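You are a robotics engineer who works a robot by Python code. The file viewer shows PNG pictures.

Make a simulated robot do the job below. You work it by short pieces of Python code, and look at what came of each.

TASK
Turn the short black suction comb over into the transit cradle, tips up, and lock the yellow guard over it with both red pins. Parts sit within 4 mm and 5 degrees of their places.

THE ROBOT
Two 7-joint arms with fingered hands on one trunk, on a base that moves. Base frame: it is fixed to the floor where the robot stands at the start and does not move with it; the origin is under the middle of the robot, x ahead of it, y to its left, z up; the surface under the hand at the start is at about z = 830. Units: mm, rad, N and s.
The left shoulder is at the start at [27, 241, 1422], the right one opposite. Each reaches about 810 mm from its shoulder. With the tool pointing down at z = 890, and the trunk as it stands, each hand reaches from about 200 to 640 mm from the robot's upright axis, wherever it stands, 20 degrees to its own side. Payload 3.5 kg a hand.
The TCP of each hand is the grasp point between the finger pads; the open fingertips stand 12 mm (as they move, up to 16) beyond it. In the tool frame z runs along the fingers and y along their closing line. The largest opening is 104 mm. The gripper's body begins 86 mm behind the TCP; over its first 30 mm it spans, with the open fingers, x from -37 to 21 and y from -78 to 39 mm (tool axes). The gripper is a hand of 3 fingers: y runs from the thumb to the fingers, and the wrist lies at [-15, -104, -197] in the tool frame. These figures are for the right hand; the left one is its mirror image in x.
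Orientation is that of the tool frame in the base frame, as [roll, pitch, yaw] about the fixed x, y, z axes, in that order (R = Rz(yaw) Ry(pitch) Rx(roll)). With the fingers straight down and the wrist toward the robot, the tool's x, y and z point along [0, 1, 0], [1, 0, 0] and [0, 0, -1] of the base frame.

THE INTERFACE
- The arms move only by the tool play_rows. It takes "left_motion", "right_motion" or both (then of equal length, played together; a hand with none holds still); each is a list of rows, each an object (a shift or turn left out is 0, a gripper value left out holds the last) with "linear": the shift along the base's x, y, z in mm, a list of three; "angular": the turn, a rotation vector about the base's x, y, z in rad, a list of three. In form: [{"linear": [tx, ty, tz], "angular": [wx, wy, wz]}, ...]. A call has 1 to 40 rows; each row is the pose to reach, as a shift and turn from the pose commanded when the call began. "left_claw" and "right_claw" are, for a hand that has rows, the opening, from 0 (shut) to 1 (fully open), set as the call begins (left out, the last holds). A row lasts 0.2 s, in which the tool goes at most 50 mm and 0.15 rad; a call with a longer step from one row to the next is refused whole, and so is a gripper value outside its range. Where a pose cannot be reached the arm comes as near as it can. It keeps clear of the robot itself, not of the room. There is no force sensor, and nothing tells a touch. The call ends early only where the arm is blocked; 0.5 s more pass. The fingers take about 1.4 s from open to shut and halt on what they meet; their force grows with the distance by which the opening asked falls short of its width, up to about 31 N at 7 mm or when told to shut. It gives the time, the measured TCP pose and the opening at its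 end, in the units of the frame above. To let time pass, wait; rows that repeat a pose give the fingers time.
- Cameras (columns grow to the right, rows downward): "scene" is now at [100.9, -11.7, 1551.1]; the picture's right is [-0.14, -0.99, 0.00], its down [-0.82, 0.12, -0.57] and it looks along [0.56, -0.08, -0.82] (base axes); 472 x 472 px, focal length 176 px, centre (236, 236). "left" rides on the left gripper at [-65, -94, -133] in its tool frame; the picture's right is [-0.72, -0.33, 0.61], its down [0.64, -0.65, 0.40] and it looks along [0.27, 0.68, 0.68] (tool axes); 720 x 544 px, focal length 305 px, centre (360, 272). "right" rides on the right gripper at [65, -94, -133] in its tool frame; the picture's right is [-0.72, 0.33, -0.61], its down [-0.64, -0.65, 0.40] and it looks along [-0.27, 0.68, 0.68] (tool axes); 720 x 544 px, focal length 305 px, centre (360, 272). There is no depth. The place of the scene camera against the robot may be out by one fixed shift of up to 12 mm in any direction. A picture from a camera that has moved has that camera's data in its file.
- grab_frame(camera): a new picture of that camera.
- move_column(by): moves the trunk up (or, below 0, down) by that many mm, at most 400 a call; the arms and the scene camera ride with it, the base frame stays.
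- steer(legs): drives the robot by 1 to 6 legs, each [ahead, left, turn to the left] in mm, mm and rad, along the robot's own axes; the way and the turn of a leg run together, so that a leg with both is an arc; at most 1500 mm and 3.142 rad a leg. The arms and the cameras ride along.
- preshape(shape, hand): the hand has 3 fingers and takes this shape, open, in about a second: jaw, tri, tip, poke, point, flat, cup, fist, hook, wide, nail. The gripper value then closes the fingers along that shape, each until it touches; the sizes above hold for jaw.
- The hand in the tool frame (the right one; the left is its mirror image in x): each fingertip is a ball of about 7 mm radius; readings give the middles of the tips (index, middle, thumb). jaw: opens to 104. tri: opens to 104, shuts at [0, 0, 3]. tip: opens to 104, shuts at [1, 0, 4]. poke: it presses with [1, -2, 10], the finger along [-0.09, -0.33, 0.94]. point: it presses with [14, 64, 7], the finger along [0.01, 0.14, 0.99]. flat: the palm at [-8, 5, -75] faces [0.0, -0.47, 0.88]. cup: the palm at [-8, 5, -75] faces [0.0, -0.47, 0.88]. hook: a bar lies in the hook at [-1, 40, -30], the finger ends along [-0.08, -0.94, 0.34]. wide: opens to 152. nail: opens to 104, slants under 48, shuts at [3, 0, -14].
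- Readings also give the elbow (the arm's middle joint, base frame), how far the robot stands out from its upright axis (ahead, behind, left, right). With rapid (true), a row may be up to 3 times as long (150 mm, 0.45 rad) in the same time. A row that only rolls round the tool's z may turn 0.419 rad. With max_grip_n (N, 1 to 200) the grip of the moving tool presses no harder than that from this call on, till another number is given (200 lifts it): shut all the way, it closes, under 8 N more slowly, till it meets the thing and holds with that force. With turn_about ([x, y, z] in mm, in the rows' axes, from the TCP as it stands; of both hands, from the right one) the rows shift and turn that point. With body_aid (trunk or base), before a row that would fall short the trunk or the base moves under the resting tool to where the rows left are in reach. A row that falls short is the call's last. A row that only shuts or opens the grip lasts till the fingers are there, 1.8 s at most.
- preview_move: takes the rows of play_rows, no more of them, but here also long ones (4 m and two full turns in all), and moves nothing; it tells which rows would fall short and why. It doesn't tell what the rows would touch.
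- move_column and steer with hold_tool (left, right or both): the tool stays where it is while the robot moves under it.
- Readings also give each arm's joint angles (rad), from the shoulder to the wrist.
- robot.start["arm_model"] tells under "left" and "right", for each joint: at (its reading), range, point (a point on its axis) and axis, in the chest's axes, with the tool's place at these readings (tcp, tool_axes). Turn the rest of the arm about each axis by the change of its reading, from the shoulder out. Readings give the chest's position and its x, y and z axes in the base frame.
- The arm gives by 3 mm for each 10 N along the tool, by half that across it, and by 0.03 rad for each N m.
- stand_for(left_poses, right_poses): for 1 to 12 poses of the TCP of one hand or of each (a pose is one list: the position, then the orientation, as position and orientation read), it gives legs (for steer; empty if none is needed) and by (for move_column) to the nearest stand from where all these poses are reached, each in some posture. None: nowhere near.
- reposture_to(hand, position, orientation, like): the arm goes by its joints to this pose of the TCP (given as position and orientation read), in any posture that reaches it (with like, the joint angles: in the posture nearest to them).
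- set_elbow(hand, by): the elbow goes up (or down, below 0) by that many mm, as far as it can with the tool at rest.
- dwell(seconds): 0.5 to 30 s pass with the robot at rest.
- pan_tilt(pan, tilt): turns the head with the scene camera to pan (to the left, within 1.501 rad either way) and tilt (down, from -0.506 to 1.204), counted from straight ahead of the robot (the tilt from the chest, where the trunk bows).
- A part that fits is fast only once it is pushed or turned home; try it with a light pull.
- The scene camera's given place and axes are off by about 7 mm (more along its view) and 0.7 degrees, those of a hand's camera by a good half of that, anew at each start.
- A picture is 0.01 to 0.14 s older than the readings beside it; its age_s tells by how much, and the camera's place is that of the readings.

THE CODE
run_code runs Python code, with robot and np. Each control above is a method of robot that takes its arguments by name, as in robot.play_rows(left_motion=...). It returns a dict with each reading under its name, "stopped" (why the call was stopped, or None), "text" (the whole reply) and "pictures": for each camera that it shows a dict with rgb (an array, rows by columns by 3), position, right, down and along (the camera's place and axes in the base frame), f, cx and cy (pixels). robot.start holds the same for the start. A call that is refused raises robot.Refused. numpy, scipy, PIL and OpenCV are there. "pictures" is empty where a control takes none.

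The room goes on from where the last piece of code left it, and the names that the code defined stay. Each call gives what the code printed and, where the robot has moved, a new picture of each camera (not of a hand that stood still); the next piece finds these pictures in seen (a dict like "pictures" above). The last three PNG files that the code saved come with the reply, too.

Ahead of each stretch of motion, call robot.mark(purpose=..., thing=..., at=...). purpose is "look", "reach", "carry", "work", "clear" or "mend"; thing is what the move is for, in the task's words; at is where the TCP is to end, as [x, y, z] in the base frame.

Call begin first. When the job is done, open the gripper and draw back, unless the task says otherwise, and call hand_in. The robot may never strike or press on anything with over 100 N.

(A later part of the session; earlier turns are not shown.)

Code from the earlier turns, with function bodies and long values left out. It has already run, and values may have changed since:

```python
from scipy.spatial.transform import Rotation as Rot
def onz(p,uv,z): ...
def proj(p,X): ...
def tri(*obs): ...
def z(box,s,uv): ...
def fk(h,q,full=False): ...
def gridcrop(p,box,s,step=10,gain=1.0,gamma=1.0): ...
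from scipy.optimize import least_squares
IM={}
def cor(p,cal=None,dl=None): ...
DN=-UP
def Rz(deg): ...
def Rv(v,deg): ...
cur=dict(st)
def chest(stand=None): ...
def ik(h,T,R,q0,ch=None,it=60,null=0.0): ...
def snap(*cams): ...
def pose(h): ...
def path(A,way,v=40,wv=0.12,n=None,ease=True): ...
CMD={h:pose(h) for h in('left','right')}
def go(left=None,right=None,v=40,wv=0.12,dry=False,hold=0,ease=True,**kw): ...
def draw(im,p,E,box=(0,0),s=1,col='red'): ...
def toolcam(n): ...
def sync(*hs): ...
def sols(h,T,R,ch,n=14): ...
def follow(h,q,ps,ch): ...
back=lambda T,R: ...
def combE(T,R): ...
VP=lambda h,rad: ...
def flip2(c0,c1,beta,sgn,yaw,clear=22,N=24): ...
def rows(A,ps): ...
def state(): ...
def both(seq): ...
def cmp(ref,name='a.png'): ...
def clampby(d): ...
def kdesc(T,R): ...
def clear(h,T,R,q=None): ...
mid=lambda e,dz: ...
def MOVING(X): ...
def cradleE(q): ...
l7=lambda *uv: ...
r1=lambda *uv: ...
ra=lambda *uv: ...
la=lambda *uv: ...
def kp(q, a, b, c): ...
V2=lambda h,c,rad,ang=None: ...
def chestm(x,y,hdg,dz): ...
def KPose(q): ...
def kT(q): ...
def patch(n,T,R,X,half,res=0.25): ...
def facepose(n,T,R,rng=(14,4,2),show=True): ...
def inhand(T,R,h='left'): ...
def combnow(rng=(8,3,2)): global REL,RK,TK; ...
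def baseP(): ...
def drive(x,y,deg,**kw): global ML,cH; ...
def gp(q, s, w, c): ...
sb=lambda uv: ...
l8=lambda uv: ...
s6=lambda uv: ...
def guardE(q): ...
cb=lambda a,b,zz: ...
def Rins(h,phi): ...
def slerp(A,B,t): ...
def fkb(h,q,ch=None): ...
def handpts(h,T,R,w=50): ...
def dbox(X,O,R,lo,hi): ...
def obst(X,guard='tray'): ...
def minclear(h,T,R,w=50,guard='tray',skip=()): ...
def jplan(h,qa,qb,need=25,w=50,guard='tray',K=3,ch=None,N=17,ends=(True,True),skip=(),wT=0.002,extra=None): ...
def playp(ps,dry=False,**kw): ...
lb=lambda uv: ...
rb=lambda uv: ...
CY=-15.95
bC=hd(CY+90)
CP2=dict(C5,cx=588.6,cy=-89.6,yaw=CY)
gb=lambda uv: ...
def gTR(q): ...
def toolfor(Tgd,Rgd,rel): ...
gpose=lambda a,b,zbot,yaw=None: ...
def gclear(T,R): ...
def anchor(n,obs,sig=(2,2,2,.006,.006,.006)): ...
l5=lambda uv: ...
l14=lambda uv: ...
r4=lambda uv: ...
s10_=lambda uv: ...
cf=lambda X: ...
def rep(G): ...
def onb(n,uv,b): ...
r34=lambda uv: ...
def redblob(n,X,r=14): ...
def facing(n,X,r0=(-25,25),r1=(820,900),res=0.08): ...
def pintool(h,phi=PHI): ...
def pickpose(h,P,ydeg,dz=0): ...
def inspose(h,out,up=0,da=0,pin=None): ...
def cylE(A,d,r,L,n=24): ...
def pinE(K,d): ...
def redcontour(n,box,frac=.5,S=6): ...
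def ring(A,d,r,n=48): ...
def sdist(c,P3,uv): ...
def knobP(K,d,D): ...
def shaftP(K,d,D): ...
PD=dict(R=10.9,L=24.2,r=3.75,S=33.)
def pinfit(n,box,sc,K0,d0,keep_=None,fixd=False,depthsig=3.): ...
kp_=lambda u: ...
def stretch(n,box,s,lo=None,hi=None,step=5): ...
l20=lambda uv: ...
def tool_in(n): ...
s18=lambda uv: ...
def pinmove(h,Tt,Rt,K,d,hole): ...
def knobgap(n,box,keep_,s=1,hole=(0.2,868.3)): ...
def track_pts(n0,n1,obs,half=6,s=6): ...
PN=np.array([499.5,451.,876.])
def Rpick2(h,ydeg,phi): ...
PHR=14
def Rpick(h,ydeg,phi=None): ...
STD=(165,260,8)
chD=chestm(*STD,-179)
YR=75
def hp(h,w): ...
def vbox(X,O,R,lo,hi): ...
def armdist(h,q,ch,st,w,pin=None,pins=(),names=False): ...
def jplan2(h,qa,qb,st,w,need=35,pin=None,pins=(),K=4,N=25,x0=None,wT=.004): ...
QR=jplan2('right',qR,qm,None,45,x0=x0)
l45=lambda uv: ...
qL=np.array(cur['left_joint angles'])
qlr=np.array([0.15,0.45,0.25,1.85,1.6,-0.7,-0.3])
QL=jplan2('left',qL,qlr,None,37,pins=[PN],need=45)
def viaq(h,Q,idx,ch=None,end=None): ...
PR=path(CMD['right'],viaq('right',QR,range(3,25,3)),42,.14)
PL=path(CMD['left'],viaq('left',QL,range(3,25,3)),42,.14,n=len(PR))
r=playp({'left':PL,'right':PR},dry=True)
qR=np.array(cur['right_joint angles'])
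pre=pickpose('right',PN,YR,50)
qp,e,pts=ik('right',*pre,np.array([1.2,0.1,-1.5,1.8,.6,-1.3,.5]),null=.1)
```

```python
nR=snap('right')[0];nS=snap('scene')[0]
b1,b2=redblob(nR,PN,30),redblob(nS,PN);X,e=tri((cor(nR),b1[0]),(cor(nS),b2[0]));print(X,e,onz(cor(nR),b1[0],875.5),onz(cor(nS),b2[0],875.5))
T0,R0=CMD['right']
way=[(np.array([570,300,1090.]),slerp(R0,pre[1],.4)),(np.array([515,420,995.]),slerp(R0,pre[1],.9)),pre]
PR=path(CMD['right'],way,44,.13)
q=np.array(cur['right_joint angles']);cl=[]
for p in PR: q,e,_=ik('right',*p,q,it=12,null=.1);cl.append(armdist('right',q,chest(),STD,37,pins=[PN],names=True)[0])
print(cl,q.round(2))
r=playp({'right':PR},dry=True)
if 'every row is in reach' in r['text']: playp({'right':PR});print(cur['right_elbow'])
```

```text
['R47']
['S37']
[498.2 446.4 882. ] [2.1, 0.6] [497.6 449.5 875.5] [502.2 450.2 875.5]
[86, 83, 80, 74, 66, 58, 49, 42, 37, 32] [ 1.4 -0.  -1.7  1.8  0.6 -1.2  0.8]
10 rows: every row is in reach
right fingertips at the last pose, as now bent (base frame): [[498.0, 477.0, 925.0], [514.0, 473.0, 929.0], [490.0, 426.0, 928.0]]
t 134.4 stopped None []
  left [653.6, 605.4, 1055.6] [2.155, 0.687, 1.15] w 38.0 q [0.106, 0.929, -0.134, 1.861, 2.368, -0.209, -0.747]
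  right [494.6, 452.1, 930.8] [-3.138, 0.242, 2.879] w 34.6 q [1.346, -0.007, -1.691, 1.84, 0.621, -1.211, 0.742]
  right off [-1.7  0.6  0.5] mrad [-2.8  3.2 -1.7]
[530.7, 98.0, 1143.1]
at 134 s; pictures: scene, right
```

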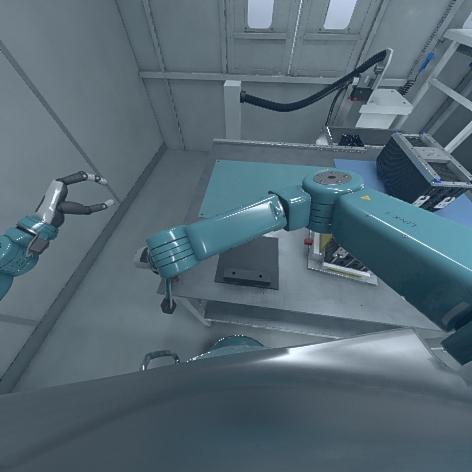

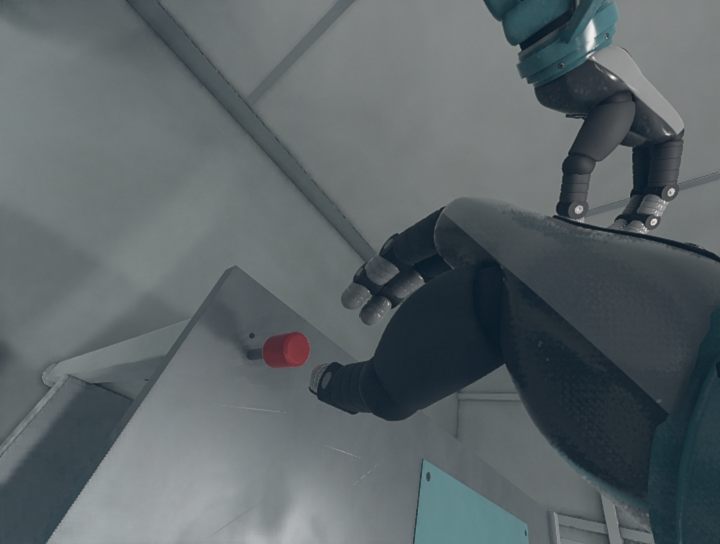

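```python
nR=snap('right')[0]
box=(230,315,330,385);s=12
im=gridcrop(IM[nR],box,s,10,1.6,.8);im.save('a.png')
draw(im,cor(nR),pinE(np.r_[PN[:2],863],DN),np.array(box[:2]),s,'lime').save('b.png')
```

```text
['R48']
at 134 s; pictures: a.png, b.png
```

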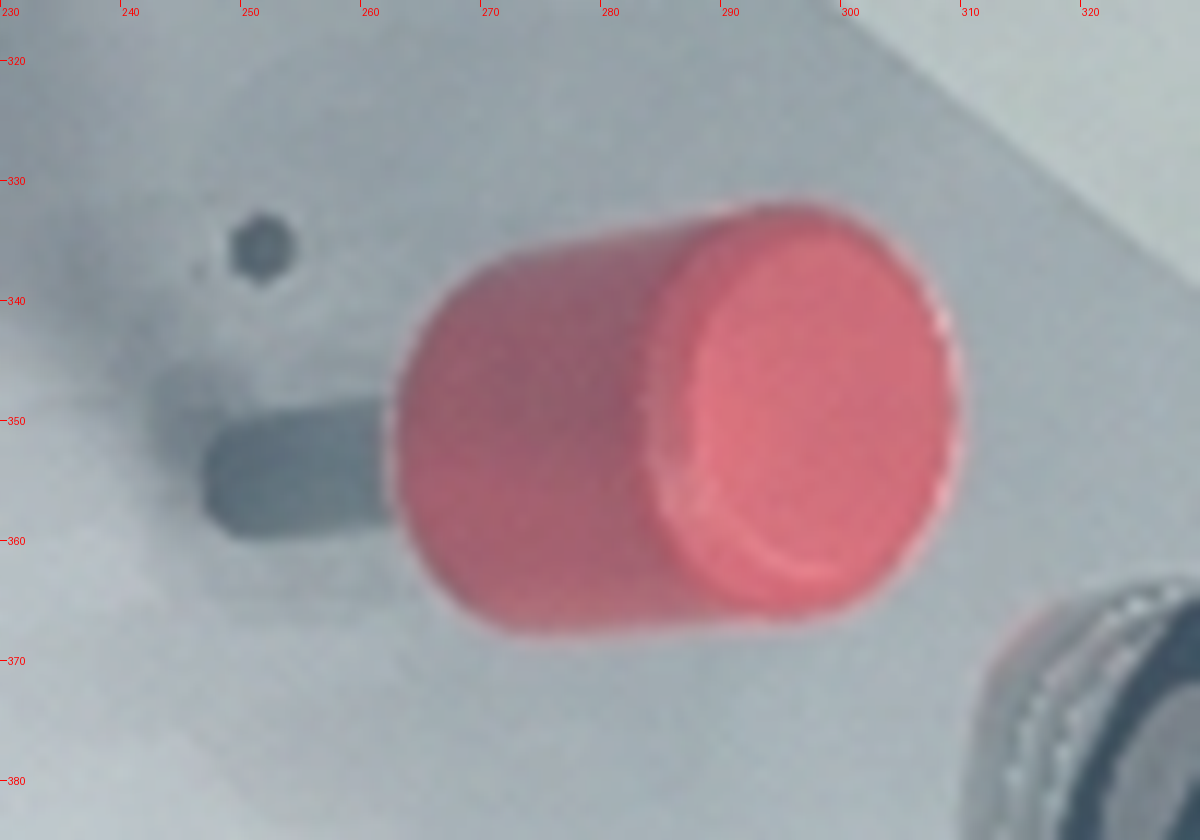

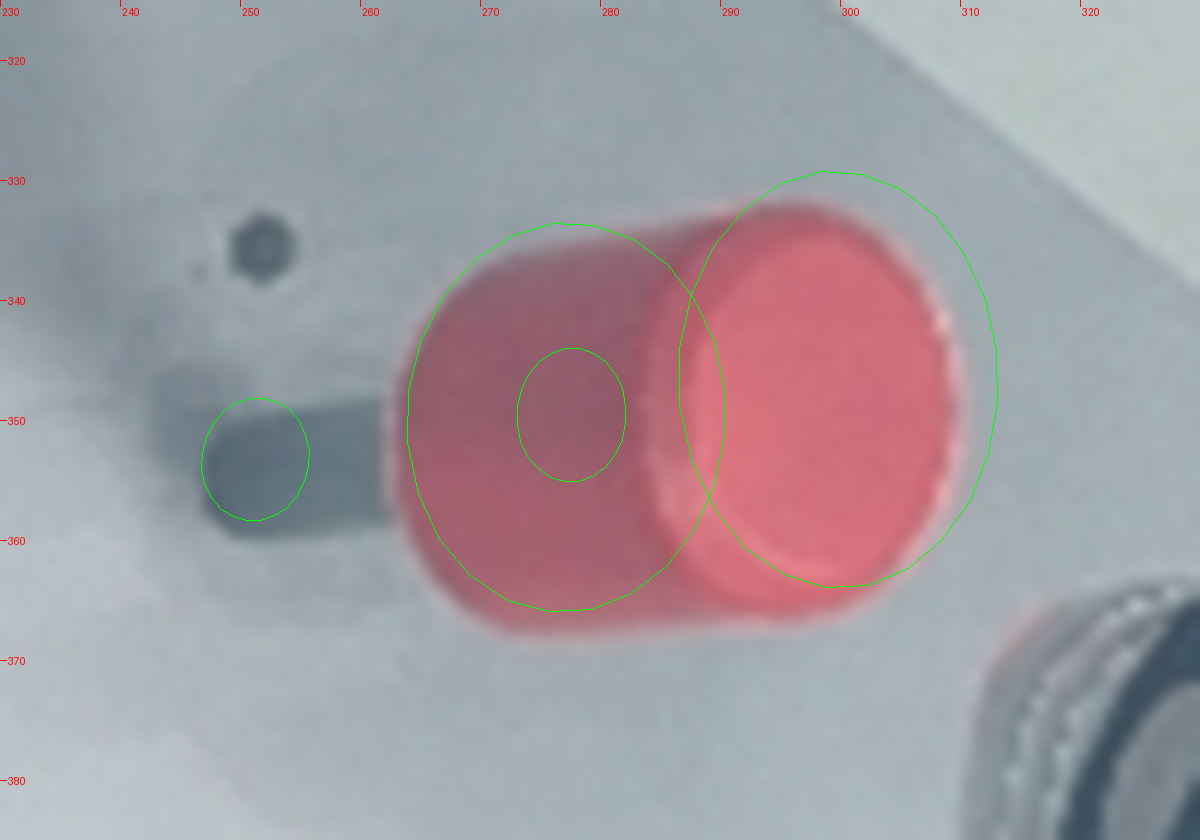

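```python
kc=redcontour('R48',box);sc=np.array([z(box,12,u) for u in((375,398),(260,417),(380,524),(260,541),(202,485))]);c48=cor('R48')
f=lambda x:np.concatenate([sdist(c48,knobP(x,DN,PD),kc),sdist(c48,shaftP(x,DN,PD),sc)*2,[(x[2]-863)*2]])
r=least_squares(f,[499,450,863.],loss='soft_l1',f_scale=.3);print(r.x,np.sqrt((r.fun**2).mean()))
PN=np.r_[r.x[:2],876.]
sync('right')
pk=pickpose('right',PN,YR,r.x[2]-864+0.3)
go(right=[(pk[0]+[0,0,26],pk[1]),pk],v=16)
nR=snap('right')[0]
box=(260,250,410,390);s=7
im=gridcrop(IM[nR],box,s,10,1.6,.8)
draw(im,cor(nR),pinE(r.x,DN),np.array(box[:2]),s,'lime').save('a.png')
T,R=pose('right');print(R.T@(r.x-T),pintool('right'),cur['right_fingertips'],cur['right_elbow'])
```

```text
[499.9 449.6 862. ] 0.41188911682965323
t 135.7 stopped None []
  left [653.6, 605.5, 1055.6] [2.155, 0.687, 1.15] w 38.0 q [0.106, 0.93, -0.134, 1.862, 2.368, -0.209, -0.745]
  right [499.3, 449.1, 878.3] [3.134, 0.247, 2.874] w 34.6 q [1.257, 0.003, -1.777, 1.759, 0.497, -1.11, 0.761]
  right off [ 2.6 -1.  -0.3] mrad [ 6.4 -4.5 -3.9]
['R49']
[ 3.5  0.5 15.9] (array([ 0.8,  0.3, 16.6]), array([0.2, 0. , 1. ])) [[6.5, 25.2, 4.1], [-11.0, 25.1, 4.6], [0.5, -26.3, 3.3]] [519.5, 92.6, 1114.3]
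at 136 s; pictures: scene, right, a.png
```

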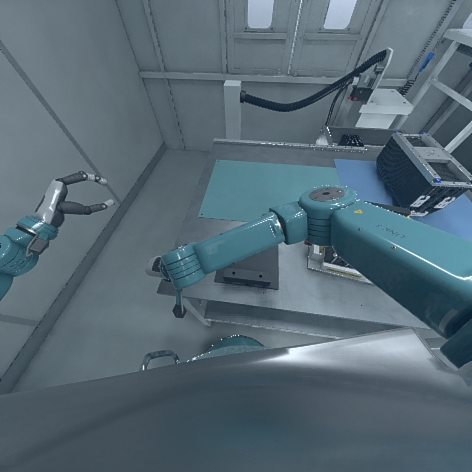

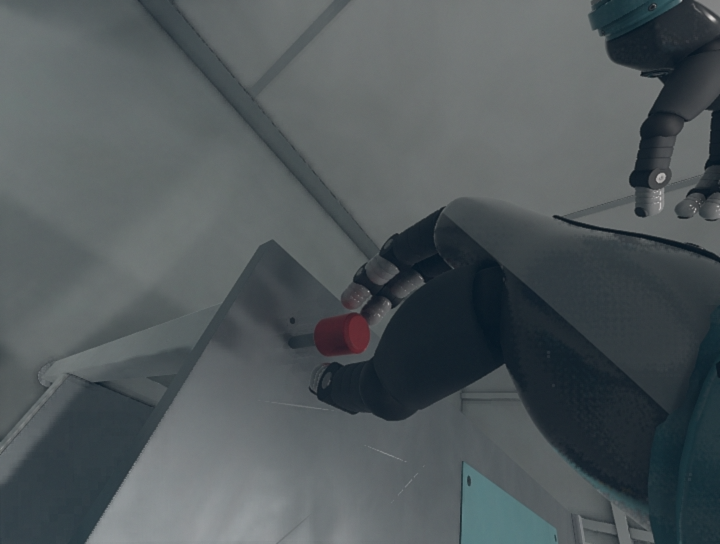

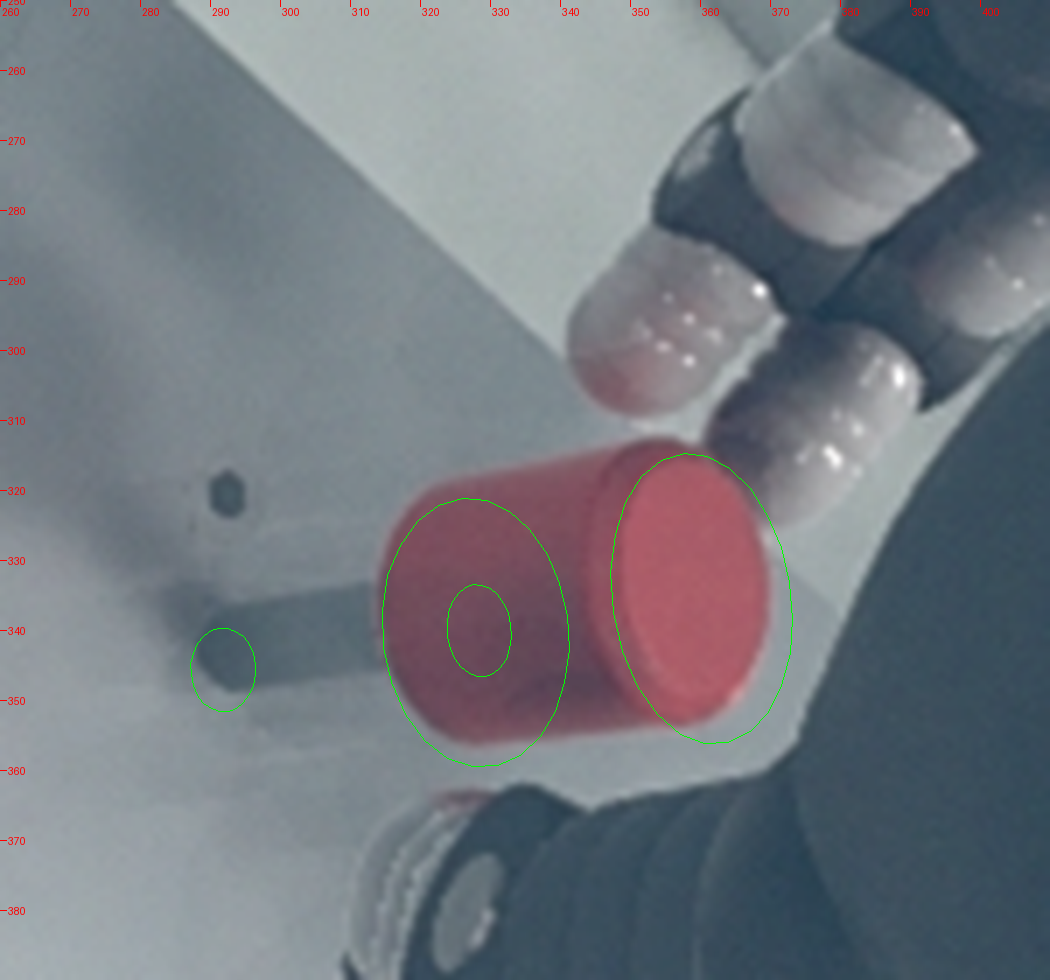

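```python
sc=np.array([z(box,7,u) for u in((365,584),(300,594),(240,604),(375,672),(300,683),(240,692),(196,652))])
K,d=pinfit('R49',(300,300,385,365),sc,np.array([3,1.5,16.5]),R.T@DN,fixd=True,depthsig=1.5)
dk=K-pintool('right')[0];print(dk,R@dk)
# where the fingertips' balls appear, against their readings
c=toolcam('R49');print([proj(c,np.array(t)).round(1).tolist() for t in cur['right_fingertips']],z(box,7,(642,340)),z(box,7,(775,455)))
```

```text
knob face [3.55, 2.24, 15.13] dir [0.245, -0.007, 0.97] tip [11.63, 1.99, 47.13] median err 0.18 shaft [-0.   0.2  0.2  0.1  0.2  0.3  0.1]
[ 2.7  1.9 -1.5] [-2.4  2.7  0.8]
[[349.3, 299.5], [369.1, 317.0], [322.9, 380.7]] (351.7142857142857, 298.57142857142856) (370.7142857142857, 315.0)
at 136 s; pictures: none, as the robot has not moved
```

```python
T0,R0=CMD['right'];T1=T0+R@np.array([2.8,1.1,-0.6])
playp({'right':[(T1,R0)]*5},right_claw=0.0,max_grip_n=7)
print(cur['right_fingertips'])
nR=snap('right')[0]
box=(260,270,410,390);s=7
gridcrop(IM[nR],box,s,10,1.6,.8).save('a.png')
```

```text
t 137.2 stopped None []
  left [653.6, 605.4, 1055.5] [2.155, 0.687, 1.15] w 38.0 q [0.106, 0.929, -0.134, 1.862, 2.368, -0.209, -0.745]
  right [494.7, 451.2, 878.6] [3.134, 0.247, 2.874] w 16.0 q [1.257, -0.002, -1.777, 1.761, 0.496, -1.117, 0.763]
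  right off [ 0.5 -0.7  0.1] mrad [ 6.4 -4.5 -3.9]
[[5.9, 15.2, 4.6], [-11.4, 15.0, 3.7], [0.2, -15.1, 2.8]]
['R50']
at 137 s; pictures: scene, right, a.png
```

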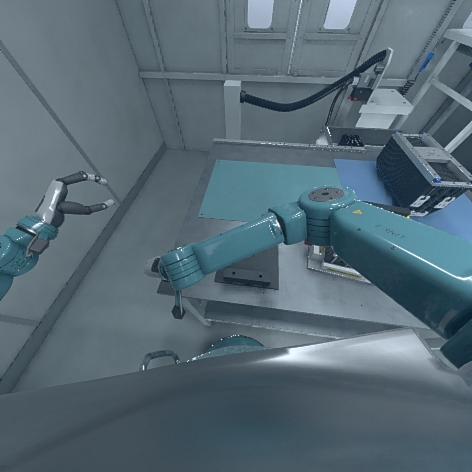

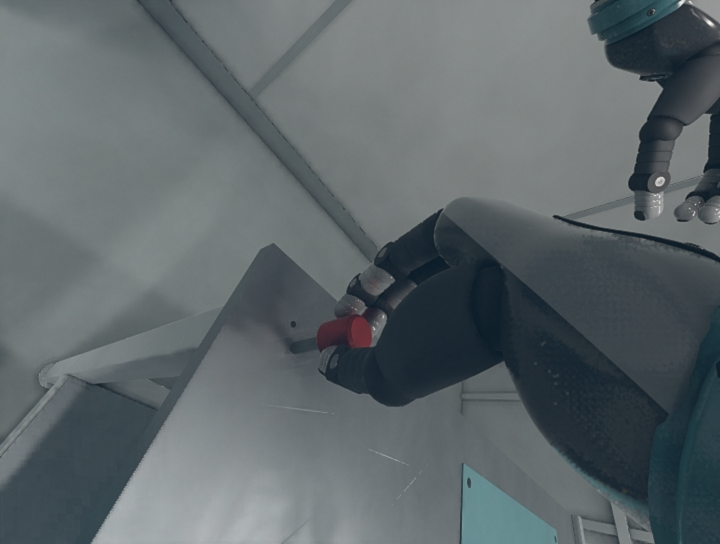

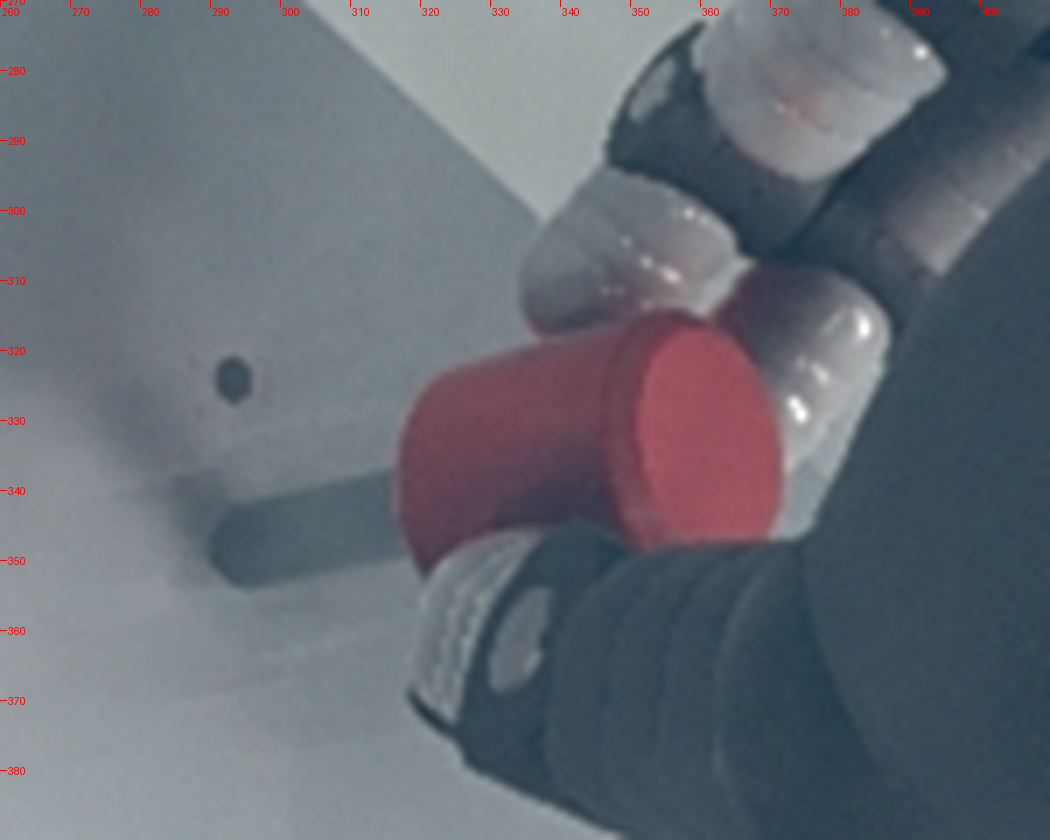

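```python
sc=np.array([z(box,7,u) for u in((385,472),(310,488),(245,503),(390,561),(320,574),(250,588),(208,550))])
kpR=lambda u:u[1]<343 or (u[0]<319.5 and u[1]<350)
K,d=pinfit('R50',(305,300,385,365),sc,np.array([0.8,1.2,15.7]),pintool('right')[1],keep_=kpR,depthsig=1.)
PINR=(K,d)
def insR(out,up=0,roll=12,pin=None):
    k,dd=pin or PINR;R=Rins('right',PHR);R=Rv(bC,roll)@Rot.from_rotvec(np.cross(R@dd,bC)).as_matrix()@R
    return cb(0,-(102.1+out),868.4+up)-R@k,R
st=(164.5,258,7.9)
for roll in(0,12,24):
    for out in(0,47,70):
        q,e,pts=ik('right',*insR(out,0,roll),np.array([.4,1.3,-1.5,1.1,.8,1.1,1.8]),null=.2)
        A=armdist('right',q,chest(),st,18)[0]
        print(roll,out,q.round(2),'e %.1f'%e,'wrist',pts[5].round(),'elbow',pts[3].round(),A.round())
```

```text
knob face [1.47, 1.58, 15.21] dir [0.223, -0.059, 0.973] tip [8.84, -0.38, 47.32] median err 0.33 shaft [-0.2  0.   0.1  0.2  0.  -0.  -0. ]
0 0 [ 0.2  1.4 -1.3  1.1  0.9  1.3  1.8] e 0.0 wrist [ 391. -352.  900.] elbow [ 304. -257. 1148.] [  2.   6.   2.  28.  23.  31.  51.  24.  38.  37.  23.  26.  29.  25.
  23. 113. 208. 184. 111.]
0 47 [ 0.1  1.3 -1.3  0.8  0.9  1.4  2. ] e 0.0 wrist [ 378. -397.  900.] elbow [ 301. -249. 1125.] [ 36.  20.  31.  43.  23.  35.  51.  24.  38.  37.  23.  26.  29.  25.
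  23. 113. 196. 172. 103.]
0 70 [ 0.1  1.2 -1.3  0.5  0.8  1.5  2.1] e 0.0 wrist [ 372. -419.  900.] elbow [ 302. -237. 1101.] [ 36.  20.  31.  43.  23.  35.  51.  24.  38.  37.  23.  26.  29.  25.
  23. 113. 184. 157.  95.]
12 0 [ 0.2  1.4 -1.4  1.1  0.9  1.1  2. ] e 0.0 wrist [ 400. -354.  924.] elbow [ 306. -263. 1171.] [  2.   6.   2.  28.  18.  31.  42.  15.  49.  34.  20.  39.  35.  43.
  47. 128. 219. 188. 135.]
12 47 [ 0.2  1.4 -1.4  0.9  0.8  1.3  2.2] e 0.0 wrist [ 387. -399.  924.] elbow [ 305. -258. 1151.] [ 33.  17.  34.  37.  18.  41.  42.  15.  49.  34.  20.  39.  35.  43.
  47. 132. 208. 196. 128.]
12 70 [ 0.2  1.3 -1.4  0.7  0.8  1.4  2.2] e 0.0 wrist [ 380. -421.  924.] elbow [ 305. -251. 1133.] [ 33.  17.  34.  37.  18.  41.  42.  15.  49.  34.  20.  39.  35.  43.
  47. 132. 197. 185. 122.]
24 0 [ 0.3  1.5 -1.4  1.2  0.7  1.   2.3] e 0.0 wrist [ 413. -358.  945.] elbow [ 308. -266. 1188.] [  2.   6.   2.  28.  13.  31.  31.   6.  59.  31.  17.  50.  39.  58.
  68. 124. 228. 192. 155.]
24 47 [ 0.3  1.4 -1.4  0.9  0.7  1.2  2.4] e 0.0 wrist [ 400. -403.  945.] elbow [ 309. -262. 1169.] [ 30.  15.  38.  31.  13.  47.  31.   6.  59.  31.  17.  50.  39.  58.
  68. 146. 215. 198. 148.]
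24 70 [ 0.3  1.4 -1.4  0.8  0.7  1.3  2.4] e 0.0 wrist [ 394. -425.  945.] elbow [ 310. -257. 1153.] [ 30.  15.  38.  31.  13.  47.  31.   6.  59.  31.  17.  50.  39.  58.
  68. 146. 204. 198. 143.]
at 137 s; pictures: none, as the robot has not moved
```

```python
T0,R0=CMD['right'];qR=np.array(cur['right_joint angles'])
lift=(T0+[0,0,45],R0);qa,e,_=ik('right',*lift,qR)
pi_=insR(58,12,4);qb,e,_=ik('right',*pi_,np.array([.3,1.3,-1.4,.8,.8,1.3,2.]),null=.1);print(qa.round(2),qb.round(2))
print([(fkb('right',qa+(qb-qa)*t)[0].round().tolist(),armdist('right',qa+(qb-qa)*t,chest(),st,18,PINR,names=True)) for t in np.linspace(0,1,9)])
def seed(via,ts):
    Bs=np.array([np.sin((k+1)*np.pi*np.array(ts)) for k in range(4)]).T
    Dq=np.array([v-(qa+(qb-qa)*t) for v,t in zip(via,ts)]);return (np.linalg.pinv(Bs/np.arange(1,5)**2)@Dq/np.arange(1,5)[:,None]**2).ravel()
v1=ik('right',np.array([560,170,1130.]),Rpick('right',45),np.array([1.6,.8,-1.3,2.3,1.1,-1.4,.8]))[0]
v2=ik('right',np.array([560,-200,1130.]),slerp(Rpick('right',20),pi_[1],.3),np.array([1.2,1.4,-1.4,1.9,1.,-.5,1.3]))[0];print(v1.round(2),v2.round(2))
Qover=jplan2('right',qa,qb,None,18,need=45,pin=PINR,x0=seed([v1,v2],[.33,.7]))
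print('len',np.linalg.norm(np.diff(Qover,axis=0),axis=1).sum(),np.linalg.norm(np.diff([fkb('right',q)[0] for q in Qover],axis=0),axis=1).sum())
```

```text
[ 1.3 -0.  -1.7  1.8  0.6 -1.2  0.8] [ 0.1  1.3 -1.3  0.8  0.9  1.4  2.1]
[([494.0, 452.0, 924.0], (34, 'body', 15)), ([522.0, 444.0, 875.0], (-3, 'table', 20)), ([558.0, 409.0, 828.0], (-42, 'table', 20)), ([595.0, 341.0, 783.0], (-69, 'table', 19)), ([622.0, 239.0, 746.0], (-76, 'table', 5)), ([629.0, 110.0, 728.0], (-87, 'table', 9)), ([613.0, -30.0, 743.0], (-81, 'table', 9)), ([580.0, -158.0, 795.0], (-57, 'table', 1)), ([538.0, -257.0, 883.0], (23, 'cradle', 20))]
[ 1.7  0.8 -1.2  2.5  1.2 -1.6  0.9] [ 1.4  2.1 -1.2  2.   2.  -0.9 -0.1]
   [494. 452. 924.] [1.34, -0.01, -1.71, 1.83, 0.6, -1.19, 0.75] (34, 'body', 15)
   [531. 345. 978.] [1.45, 0.3, -1.56, 2.07, 0.87, -1.35, 0.82] (66, 'body', 15)
   [ 549.  221. 1023.] [1.54, 0.65, -1.45, 2.27, 1.13, -1.46, 0.79] (78, 'body', 15)
   [ 570.  100. 1078.] [1.63, 1.06, -1.31, 2.32, 1.4, -1.47, 0.6] (89, 'guard', 20)
   [ 594.   -4. 1144.] [1.68, 1.48, -1.18, 2.2, 1.66, -1.33, 0.35] (51, 'handle', 20)
   [ 627. -104. 1152.] [1.51, 1.79, -1.15, 2.05, 1.78, -0.97, 0.25] (49, 'handle', 20)
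   [ 664. -218. 1056.] [1.09, 1.89, -1.26, 1.86, 1.66, -0.37, 0.51] (48, 'comb', 20)
   [ 667. -296.  948.] [0.58, 1.7, -1.35, 1.47, 1.32, 0.44, 1.16] (79, 'guard', 15)
   [ 538. -257.  883.] [0.14, 1.33, -1.33, 0.82, 0.88, 1.4, 2.06] (23, 'cradle', 20)
len 6.552438480749782 1073.9621125826125
at 137 s; pictures: none, as the robot has not moved
```

```python
v1=ik('right',np.array([470,170,940.]),Rpick('right',55),np.array([1.,.5,-1.3,2.2,.8,-1.3,.8]))[0]
v2=ik('right',np.array([430,-150,930.]),slerp(Rpick('right',30),pi_[1],.4),np.array([.6,1.4,-1.4,1.9,1.,-.2,1.3]))[0];print(v1.round(2),v2.round(2))
Qfront=jplan2('right',qa,qb,None,18,need=42,pin=PINR,x0=seed([v1,v2],[.33,.7]),wT=.008)
ln=lambda Q:(np.linalg.norm(np.diff(Q,axis=0),axis=1).sum().round(2),np.linalg.norm(np.diff([fkb('right',q)[0] for q in Q],axis=0),axis=1).sum().round(),min(armdist('right',q,chest(),st,18,PINR,names=True)[0] for q in Q[3:-3]))
print(ln(Qfront))
```

```text
[ 0.9  0.9 -1.5  2.5  0.3 -1.5  0.8] [ 1.3  2.2 -2.1  2.1 -0.2  0.4  1.7]
   [494. 452. 924.] [1.34, -0.01, -1.71, 1.83, 0.6, -1.19, 0.75] (34, 'body', 15)
   [504. 353. 959.] [1.49, 0.35, -1.7, 2.12, 0.85, -1.08, 0.81] (49, 'body', 15)
   [518. 251. 969.] [1.57, 0.81, -1.79, 2.32, 0.94, -0.8, 0.88] (50, 'block', 20)
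   [530. 165. 986.] [1.57, 1.34, -1.97, 2.39, 0.83, -0.29, 0.96] (64, 'comb', 13)
   [ 521.   78. 1033.] [1.49, 1.77, -2.1, 2.34, 0.63, 0.38, 1.09] (42, 'guard', 10)
   [ 474.  -35. 1050.] [1.26, 1.98, -2.07, 2.08, 0.5, 1.02, 1.28] (46, 'comb', 1)
   [ 446. -157. 1035.] [0.87, 1.92, -1.88, 1.63, 0.51, 1.43, 1.52] (42, 'comb', 1)
   [ 491. -228.  983.] [0.47, 1.67, -1.61, 1.17, 0.65, 1.53, 1.79] (38, 'guard', 20)
   [ 538. -257.  883.] [0.14, 1.33, -1.33, 0.82, 0.88, 1.4, 2.06] (23, 'cradle', 20)
(np.float64(5.94), np.float64(869.0), 38)
at 137 s; pictures: none, as the robot has not moved
```

```python
c_,C_=chest()
for q in Qfront[::2]:
    t,r_,P,_=fk('right',q,True);P=P@C_.T+c_;print((C_@t+c_).round(),'pin dir',(C_@r_@PINR[1]).round(2).tolist(),'wrist',P[5].round(),'elbow',P[3].round())
CM_=CMD['right'];CMD['right']=lift;wayR=viaq('right',Qfront,range(2,25,2),end=pi_);CMD['right']=CM_
pi2=insR(45,0,4)
PR=path(CMD['right'],[(T0+[0,0,32],R0)]+wayR+[pi2],42,.135)
r=playp({'right':PR},dry=True)
q=qR.copy();cl=[]
for p in PR:
    q,e,_=ik('right',*p,q,it=15,null=.1);cl.append((armdist('right',q,chest(),st,18,PINR,names=True)[0],round(e),round(q[4],1),round(q[5],1)))
print(cl,q.round(2))
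```

```text
[494. 452. 924.] pin dir [0.0, -0.06, -1.0] wrist [ 435.  360. 1119.] elbow [ 527.   96. 1140.]
[502. 387. 949.] pin dir [-0.13, -0.05, -0.99] wrist [ 464.  294. 1149.] elbow [ 545.   28. 1171.]
[508. 319. 965.] pin dir [-0.25, 0.01, -0.97] wrist [ 486.  220. 1165.] elbow [ 540.  -53. 1197.]
[518. 251. 969.] pin dir [-0.35, 0.16, -0.92] wrist [ 502.  134. 1159.] elbow [ 502. -141. 1212.]
[527. 192. 976.] pin dir [-0.36, 0.43, -0.83] wrist [ 499.   40. 1138.] elbow [ 429. -218. 1219.]
[ 531.  138. 1000.] pin dir [-0.25, 0.71, -0.66] wrist [ 472.  -46. 1112.] elbow [ 336. -264. 1224.]
[ 521.   78. 1033.] pin dir [-0.11, 0.89, -0.45] wrist [ 432. -120. 1085.] elbow [ 254. -277. 1234.]
[ 492.    6. 1050.] pin dir [-0.05, 0.96, -0.28] wrist [ 392. -194. 1061.] elbow [ 205. -273. 1254.]
[ 458.  -77. 1047.] pin dir [-0.08, 0.97, -0.22] wrist [ 361. -279. 1052.] elbow [ 200. -270. 1280.]
[ 446. -157. 1035.] pin dir [-0.13, 0.97, -0.21] wrist [ 354. -359. 1056.] elbow [ 230. -272. 1292.]
[ 470. -212. 1007.] pin dir [-0.12, 0.98, -0.19] wrist [ 374. -410. 1045.] elbow [ 273. -275. 1268.]
[ 512. -238.  953.] pin dir [0.01, 0.99, -0.12] wrist [ 392. -423.  995.] elbow [ 302. -271. 1212.]
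[ 538. -257.  883.] pin dir [0.27, 0.96, 0.0] wrist [ 377. -408.  920.] elbow [ 301. -255. 1142.]
28 rows: every row is in reach
right fingertips at the last pose, as now bent (base frame): [[559.0, -246.0, 874.0], [557.0, -249.0, 858.0], [530.0, -238.0, 871.0]]
[(19, 0, np.float64(0.5), np.float64(-1.2)), (38, 0, np.float64(0.6), np.float64(-1.2)), (44, 0, np.float64(0.7), np.float64(-1.2)), (41, 0, np.float64(0.8), np.float64(-1.2)), (40, 0, np.float64(0.9), np.float64(-1.2)), (44, 0, np.float64(0.9), np.float64(-1.1)), (51, 0, np.float64(1.0), np.float64(-1.0)), (55, 0, np.float64(1.0), np.float64(-0.8)), (60, 0, np.float64(1.0), np.float64(-0.7)), (68, 0, np.float64(1.0), np.float64(-0.5)), (57, 0, np.float64(1.0), np.float64(-0.3)), (49, 0, np.float64(1.1), np.float64(-0.1)), (45, 0, np.float64(0.9), np.float64(0.2)), (41, 0, np.float64(0.9), np.float64(0.4)), (43, 0, np.float64(0.9), np.float64(0.7)), (43, 0, np.float64(0.8), np.float64(1.0)), (44, 0, np.float64(0.8), np.float64(1.1)), (47, 0, np.float64(0.7), np.float64(1.3)), (41, 0, np.float64(0.7), np.float64(1.4)), (39, 0, np.float64(0.7), np.float64(1.5)), (48, 0, np.float64(0.6), np.float64(1.5)), (49, 0, np.float64(0.6), np.float64(1.6)), (36, 0, np.float64(0.7), np.float64(1.5)), (34, 0, np.float64(0.7), np.float64(1.5)), (36, 0, np.float64(0.8), np.float64(1.5)), (25, 0, np.float64(0.9), np.float64(1.4)), (21, 0, np.float64(0.9), np.float64(1.4)), (10, 0, np.float64(0.9), np.float64(1.4))] [ 0.2  1.3 -1.4  0.8  0.9  1.4  2. ]
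at 137 s; pictures: scene
```

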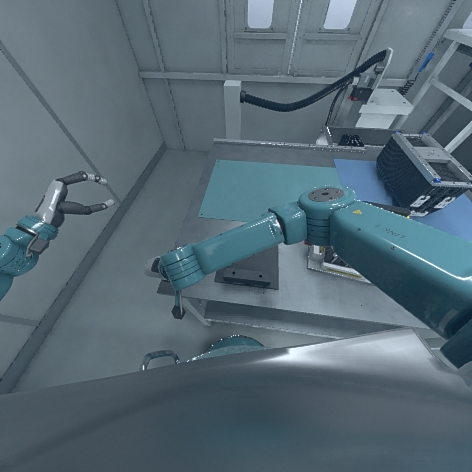

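```python
robot.mark(purpose='carry',thing='red pin',at=[float(x) for x in insR(0,0,4)[0]])
playp({'right':PR},max_grip_n=11)
nR=snap('right')[0];nS=snap('scene')[0]
print(cur['right_fingertips'],cur['right_elbow'])
gridcrop(IM[nR],(120,260,400,544),4.5,20,1.3,.9).save('b.png')
stretch(nR,(265,310,335,370),16).save('a.png')
```

```text
t 143.3 stopped None []
  left [653.6, 605.4, 1055.5] [2.155, 0.687, 1.15] w 38.0 q [0.106, 0.935, -0.136, 1.866, 2.37, -0.204, -0.742]
  right [544.1, -245.1, 869.6] [-2.846, -1.327, 0.94] w 13.6 q [0.456, 1.307, -1.801, 0.845, 1.065, 1.433, 1.981]
  right off [ 2.3 -0.2 -0.9] mrad [-3.4  1.3 -5.5]
['R51']
['S38']
[[5.9, 15.2, 4.6], [-10.8, 13.7, 3.8], [0.2, -15.1, 2.8]] [319.9, -249.9, 1141.0]
at 143 s; pictures: scene, right, b.png, a.png
```

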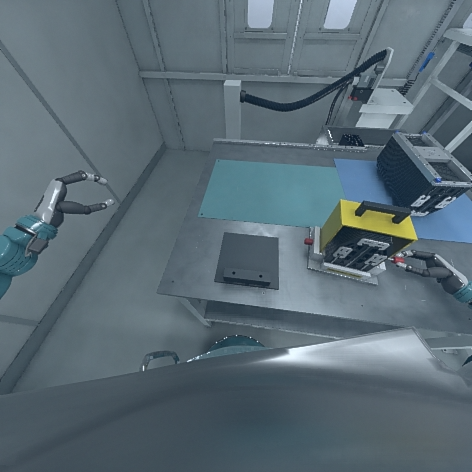

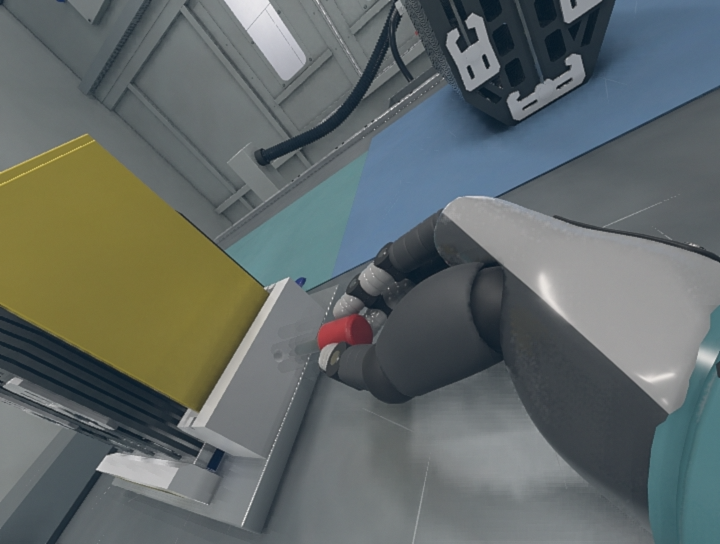

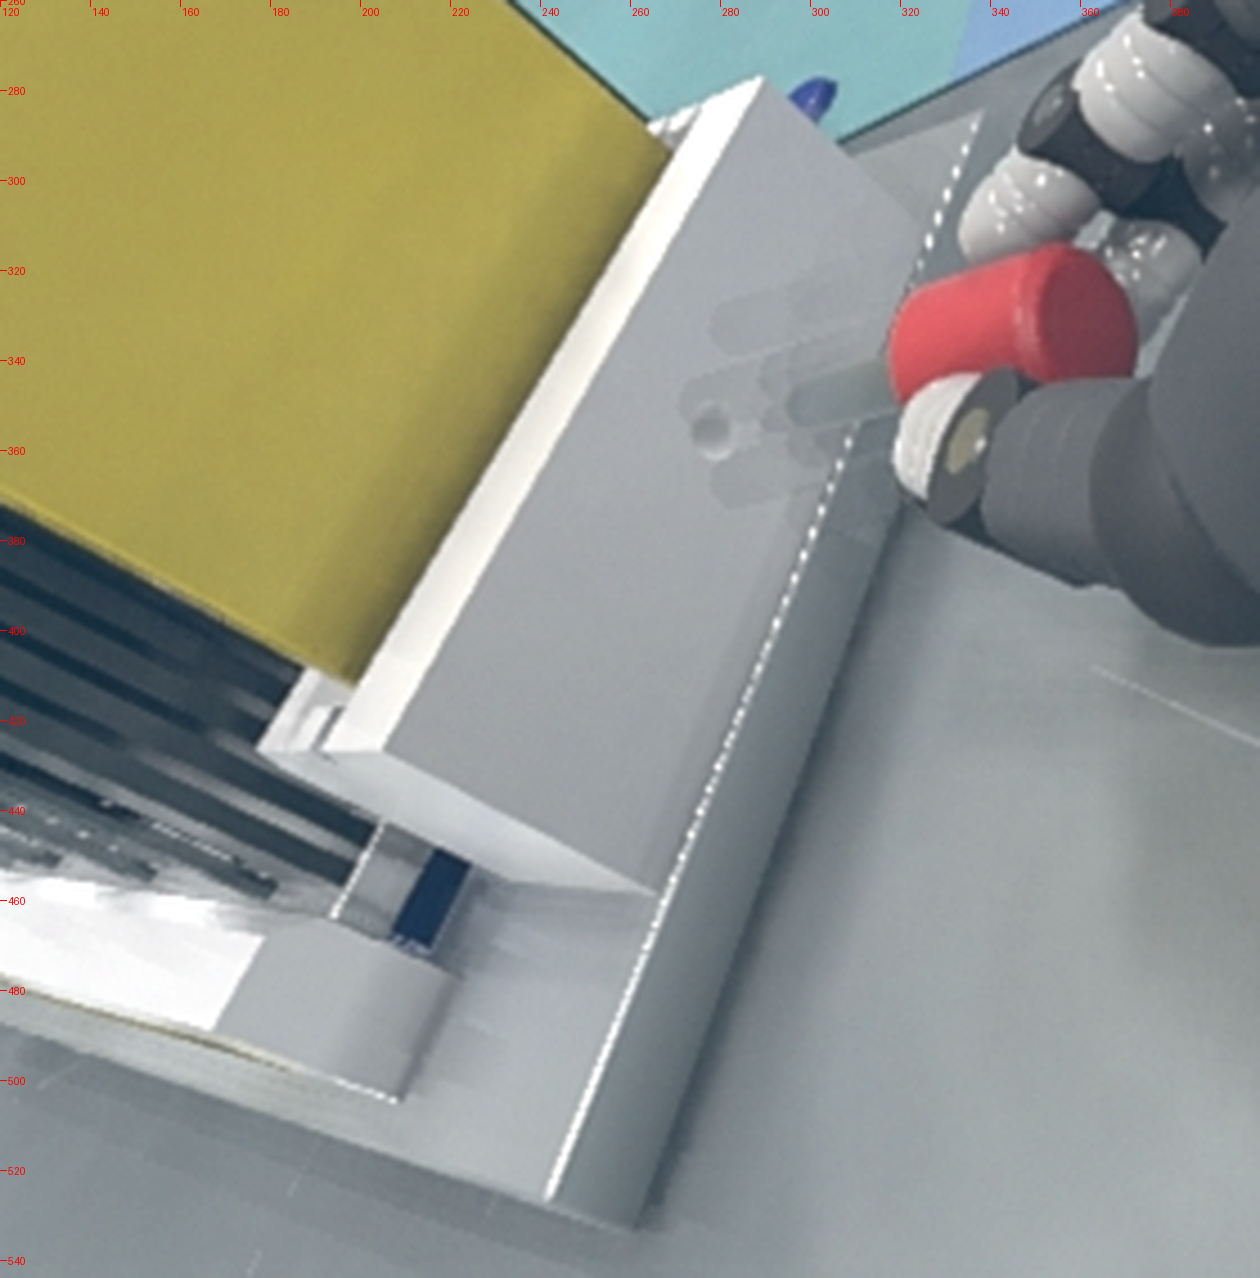

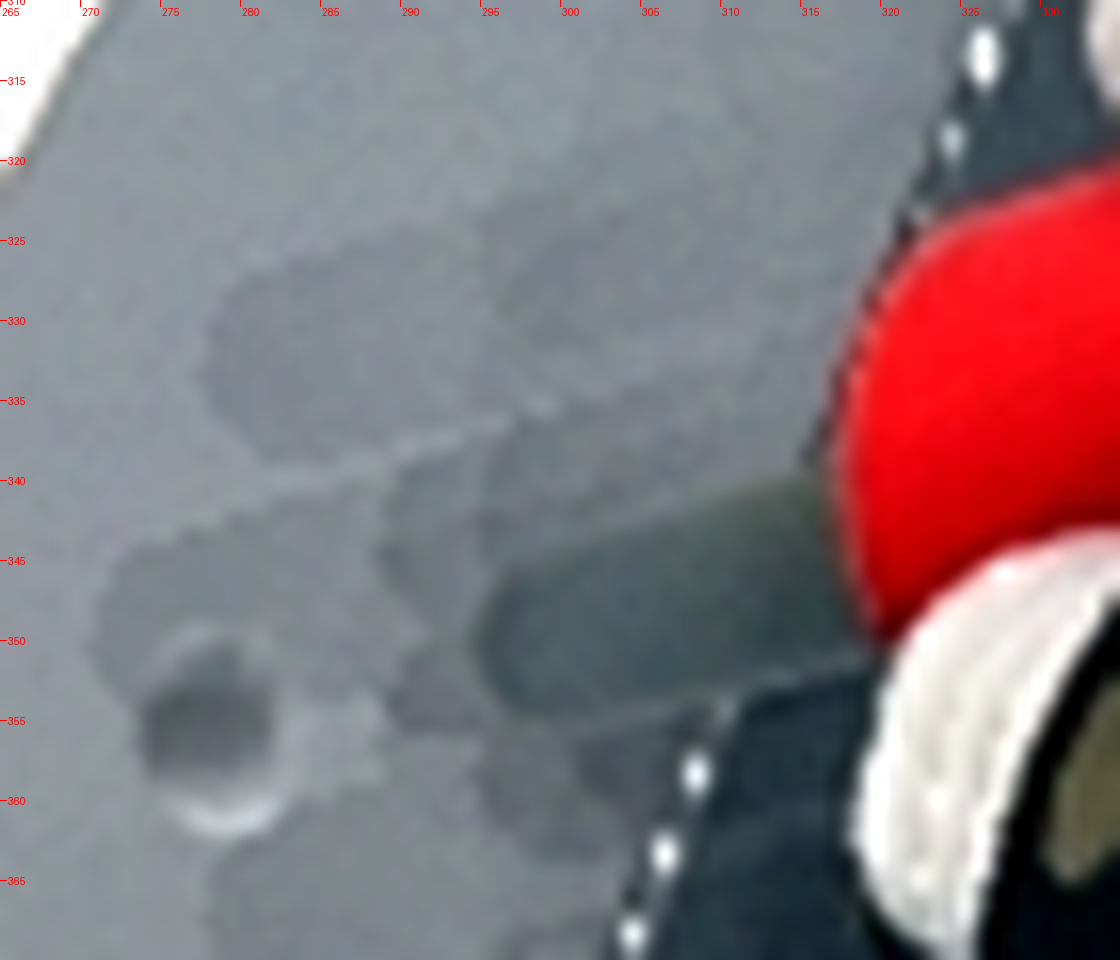

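```python
r45=lambda uv:z((120,260),4.5,uv);r16=lambda uv:z((265,310),16,uv)
B51=[(r45(u),e) for u,e in[((763,75),'sa,-bo,zs'),((385,750),'-sa,-bo,zs'),((322,751),'-sa,-bo2,zs'),((257,748),'-sa,-bi-ch,zs'),((982,108),'pa,-pb,z0'),((549,1199),'-pa,-pb,z0'),((214,1028),'-ao,-fb,zf'),((402,1101),'-ao,-fb,z0')]]
anchor('R51',B51,sig=(3,3,3,.008,.008,.008))
H=onb('R51',r16((218,731)),-102.1);print('hole',H)
sc=np.array([r16(u) for u in((790,474),(680,508),(560,552),(850,657),(700,690),(570,720),(476,640),(500,580),(505,703))])
kpR=lambda u:u[1]<341.5 or (u[0]<320 and u[1]<349)
K,d=pinfit('R51',(305,300,385,365),sc,PINR[0],PINR[1],keep_=kpR,depthsig=1.0)
Tt,Rt=tool_in('R51');print('tool',cf(Tt),cf(pose('right')[0]))
print('knob face',cf(Tt+Rt@K),'tip',cf(Tt+Rt@(K+33*d)),'dir',(Rz(-CY)@Rt@d).round(3).tolist())
im=gridcrop(IM['R51'],(265,305,385,370),10,10,1.3,.9);draw(im,toolcam('R51'),pinE(K,d),np.array([265,305]),10,'lime').save('b.png')
im=gridcrop(IM['S38'],(360,240,420,290),18,5,1.2,.9);draw(im,cor('S38'),pinE(Tt+Rt@K,Rt@d),np.array([360,240]),18,'lime');draw(im,cor('S38'),cradleE(CP2)[:12],np.array([360,240]),18).save('a.png')
```

```text
R51 shift [ 1.3 -1.5  2.1] mrad [-1.   6.8  8.7] err [0.3 0.3 0.5 0.3 0.2 0.6 1.  0.3]
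hole [  -0.7 -102.1  868.7]
knob face [-3.07, 7.63, 24.99] dir [0.143, -0.055, 0.988] tip [1.66, 5.81, 57.59] median err 0.12 shaft [-0.1  0.  -0.3  0.5 -0.2 -0.6  0.4 -0.  -0. ]
tool [   1.4 -161.4  870.1] [  -0.1 -161.7  869.6]
knob face [   9.7 -138.2  860.8] tip [   9.5 -105.3  858. ] dir [-0.005, 0.996, -0.086]
at 143 s; pictures: b.png, a.png
```

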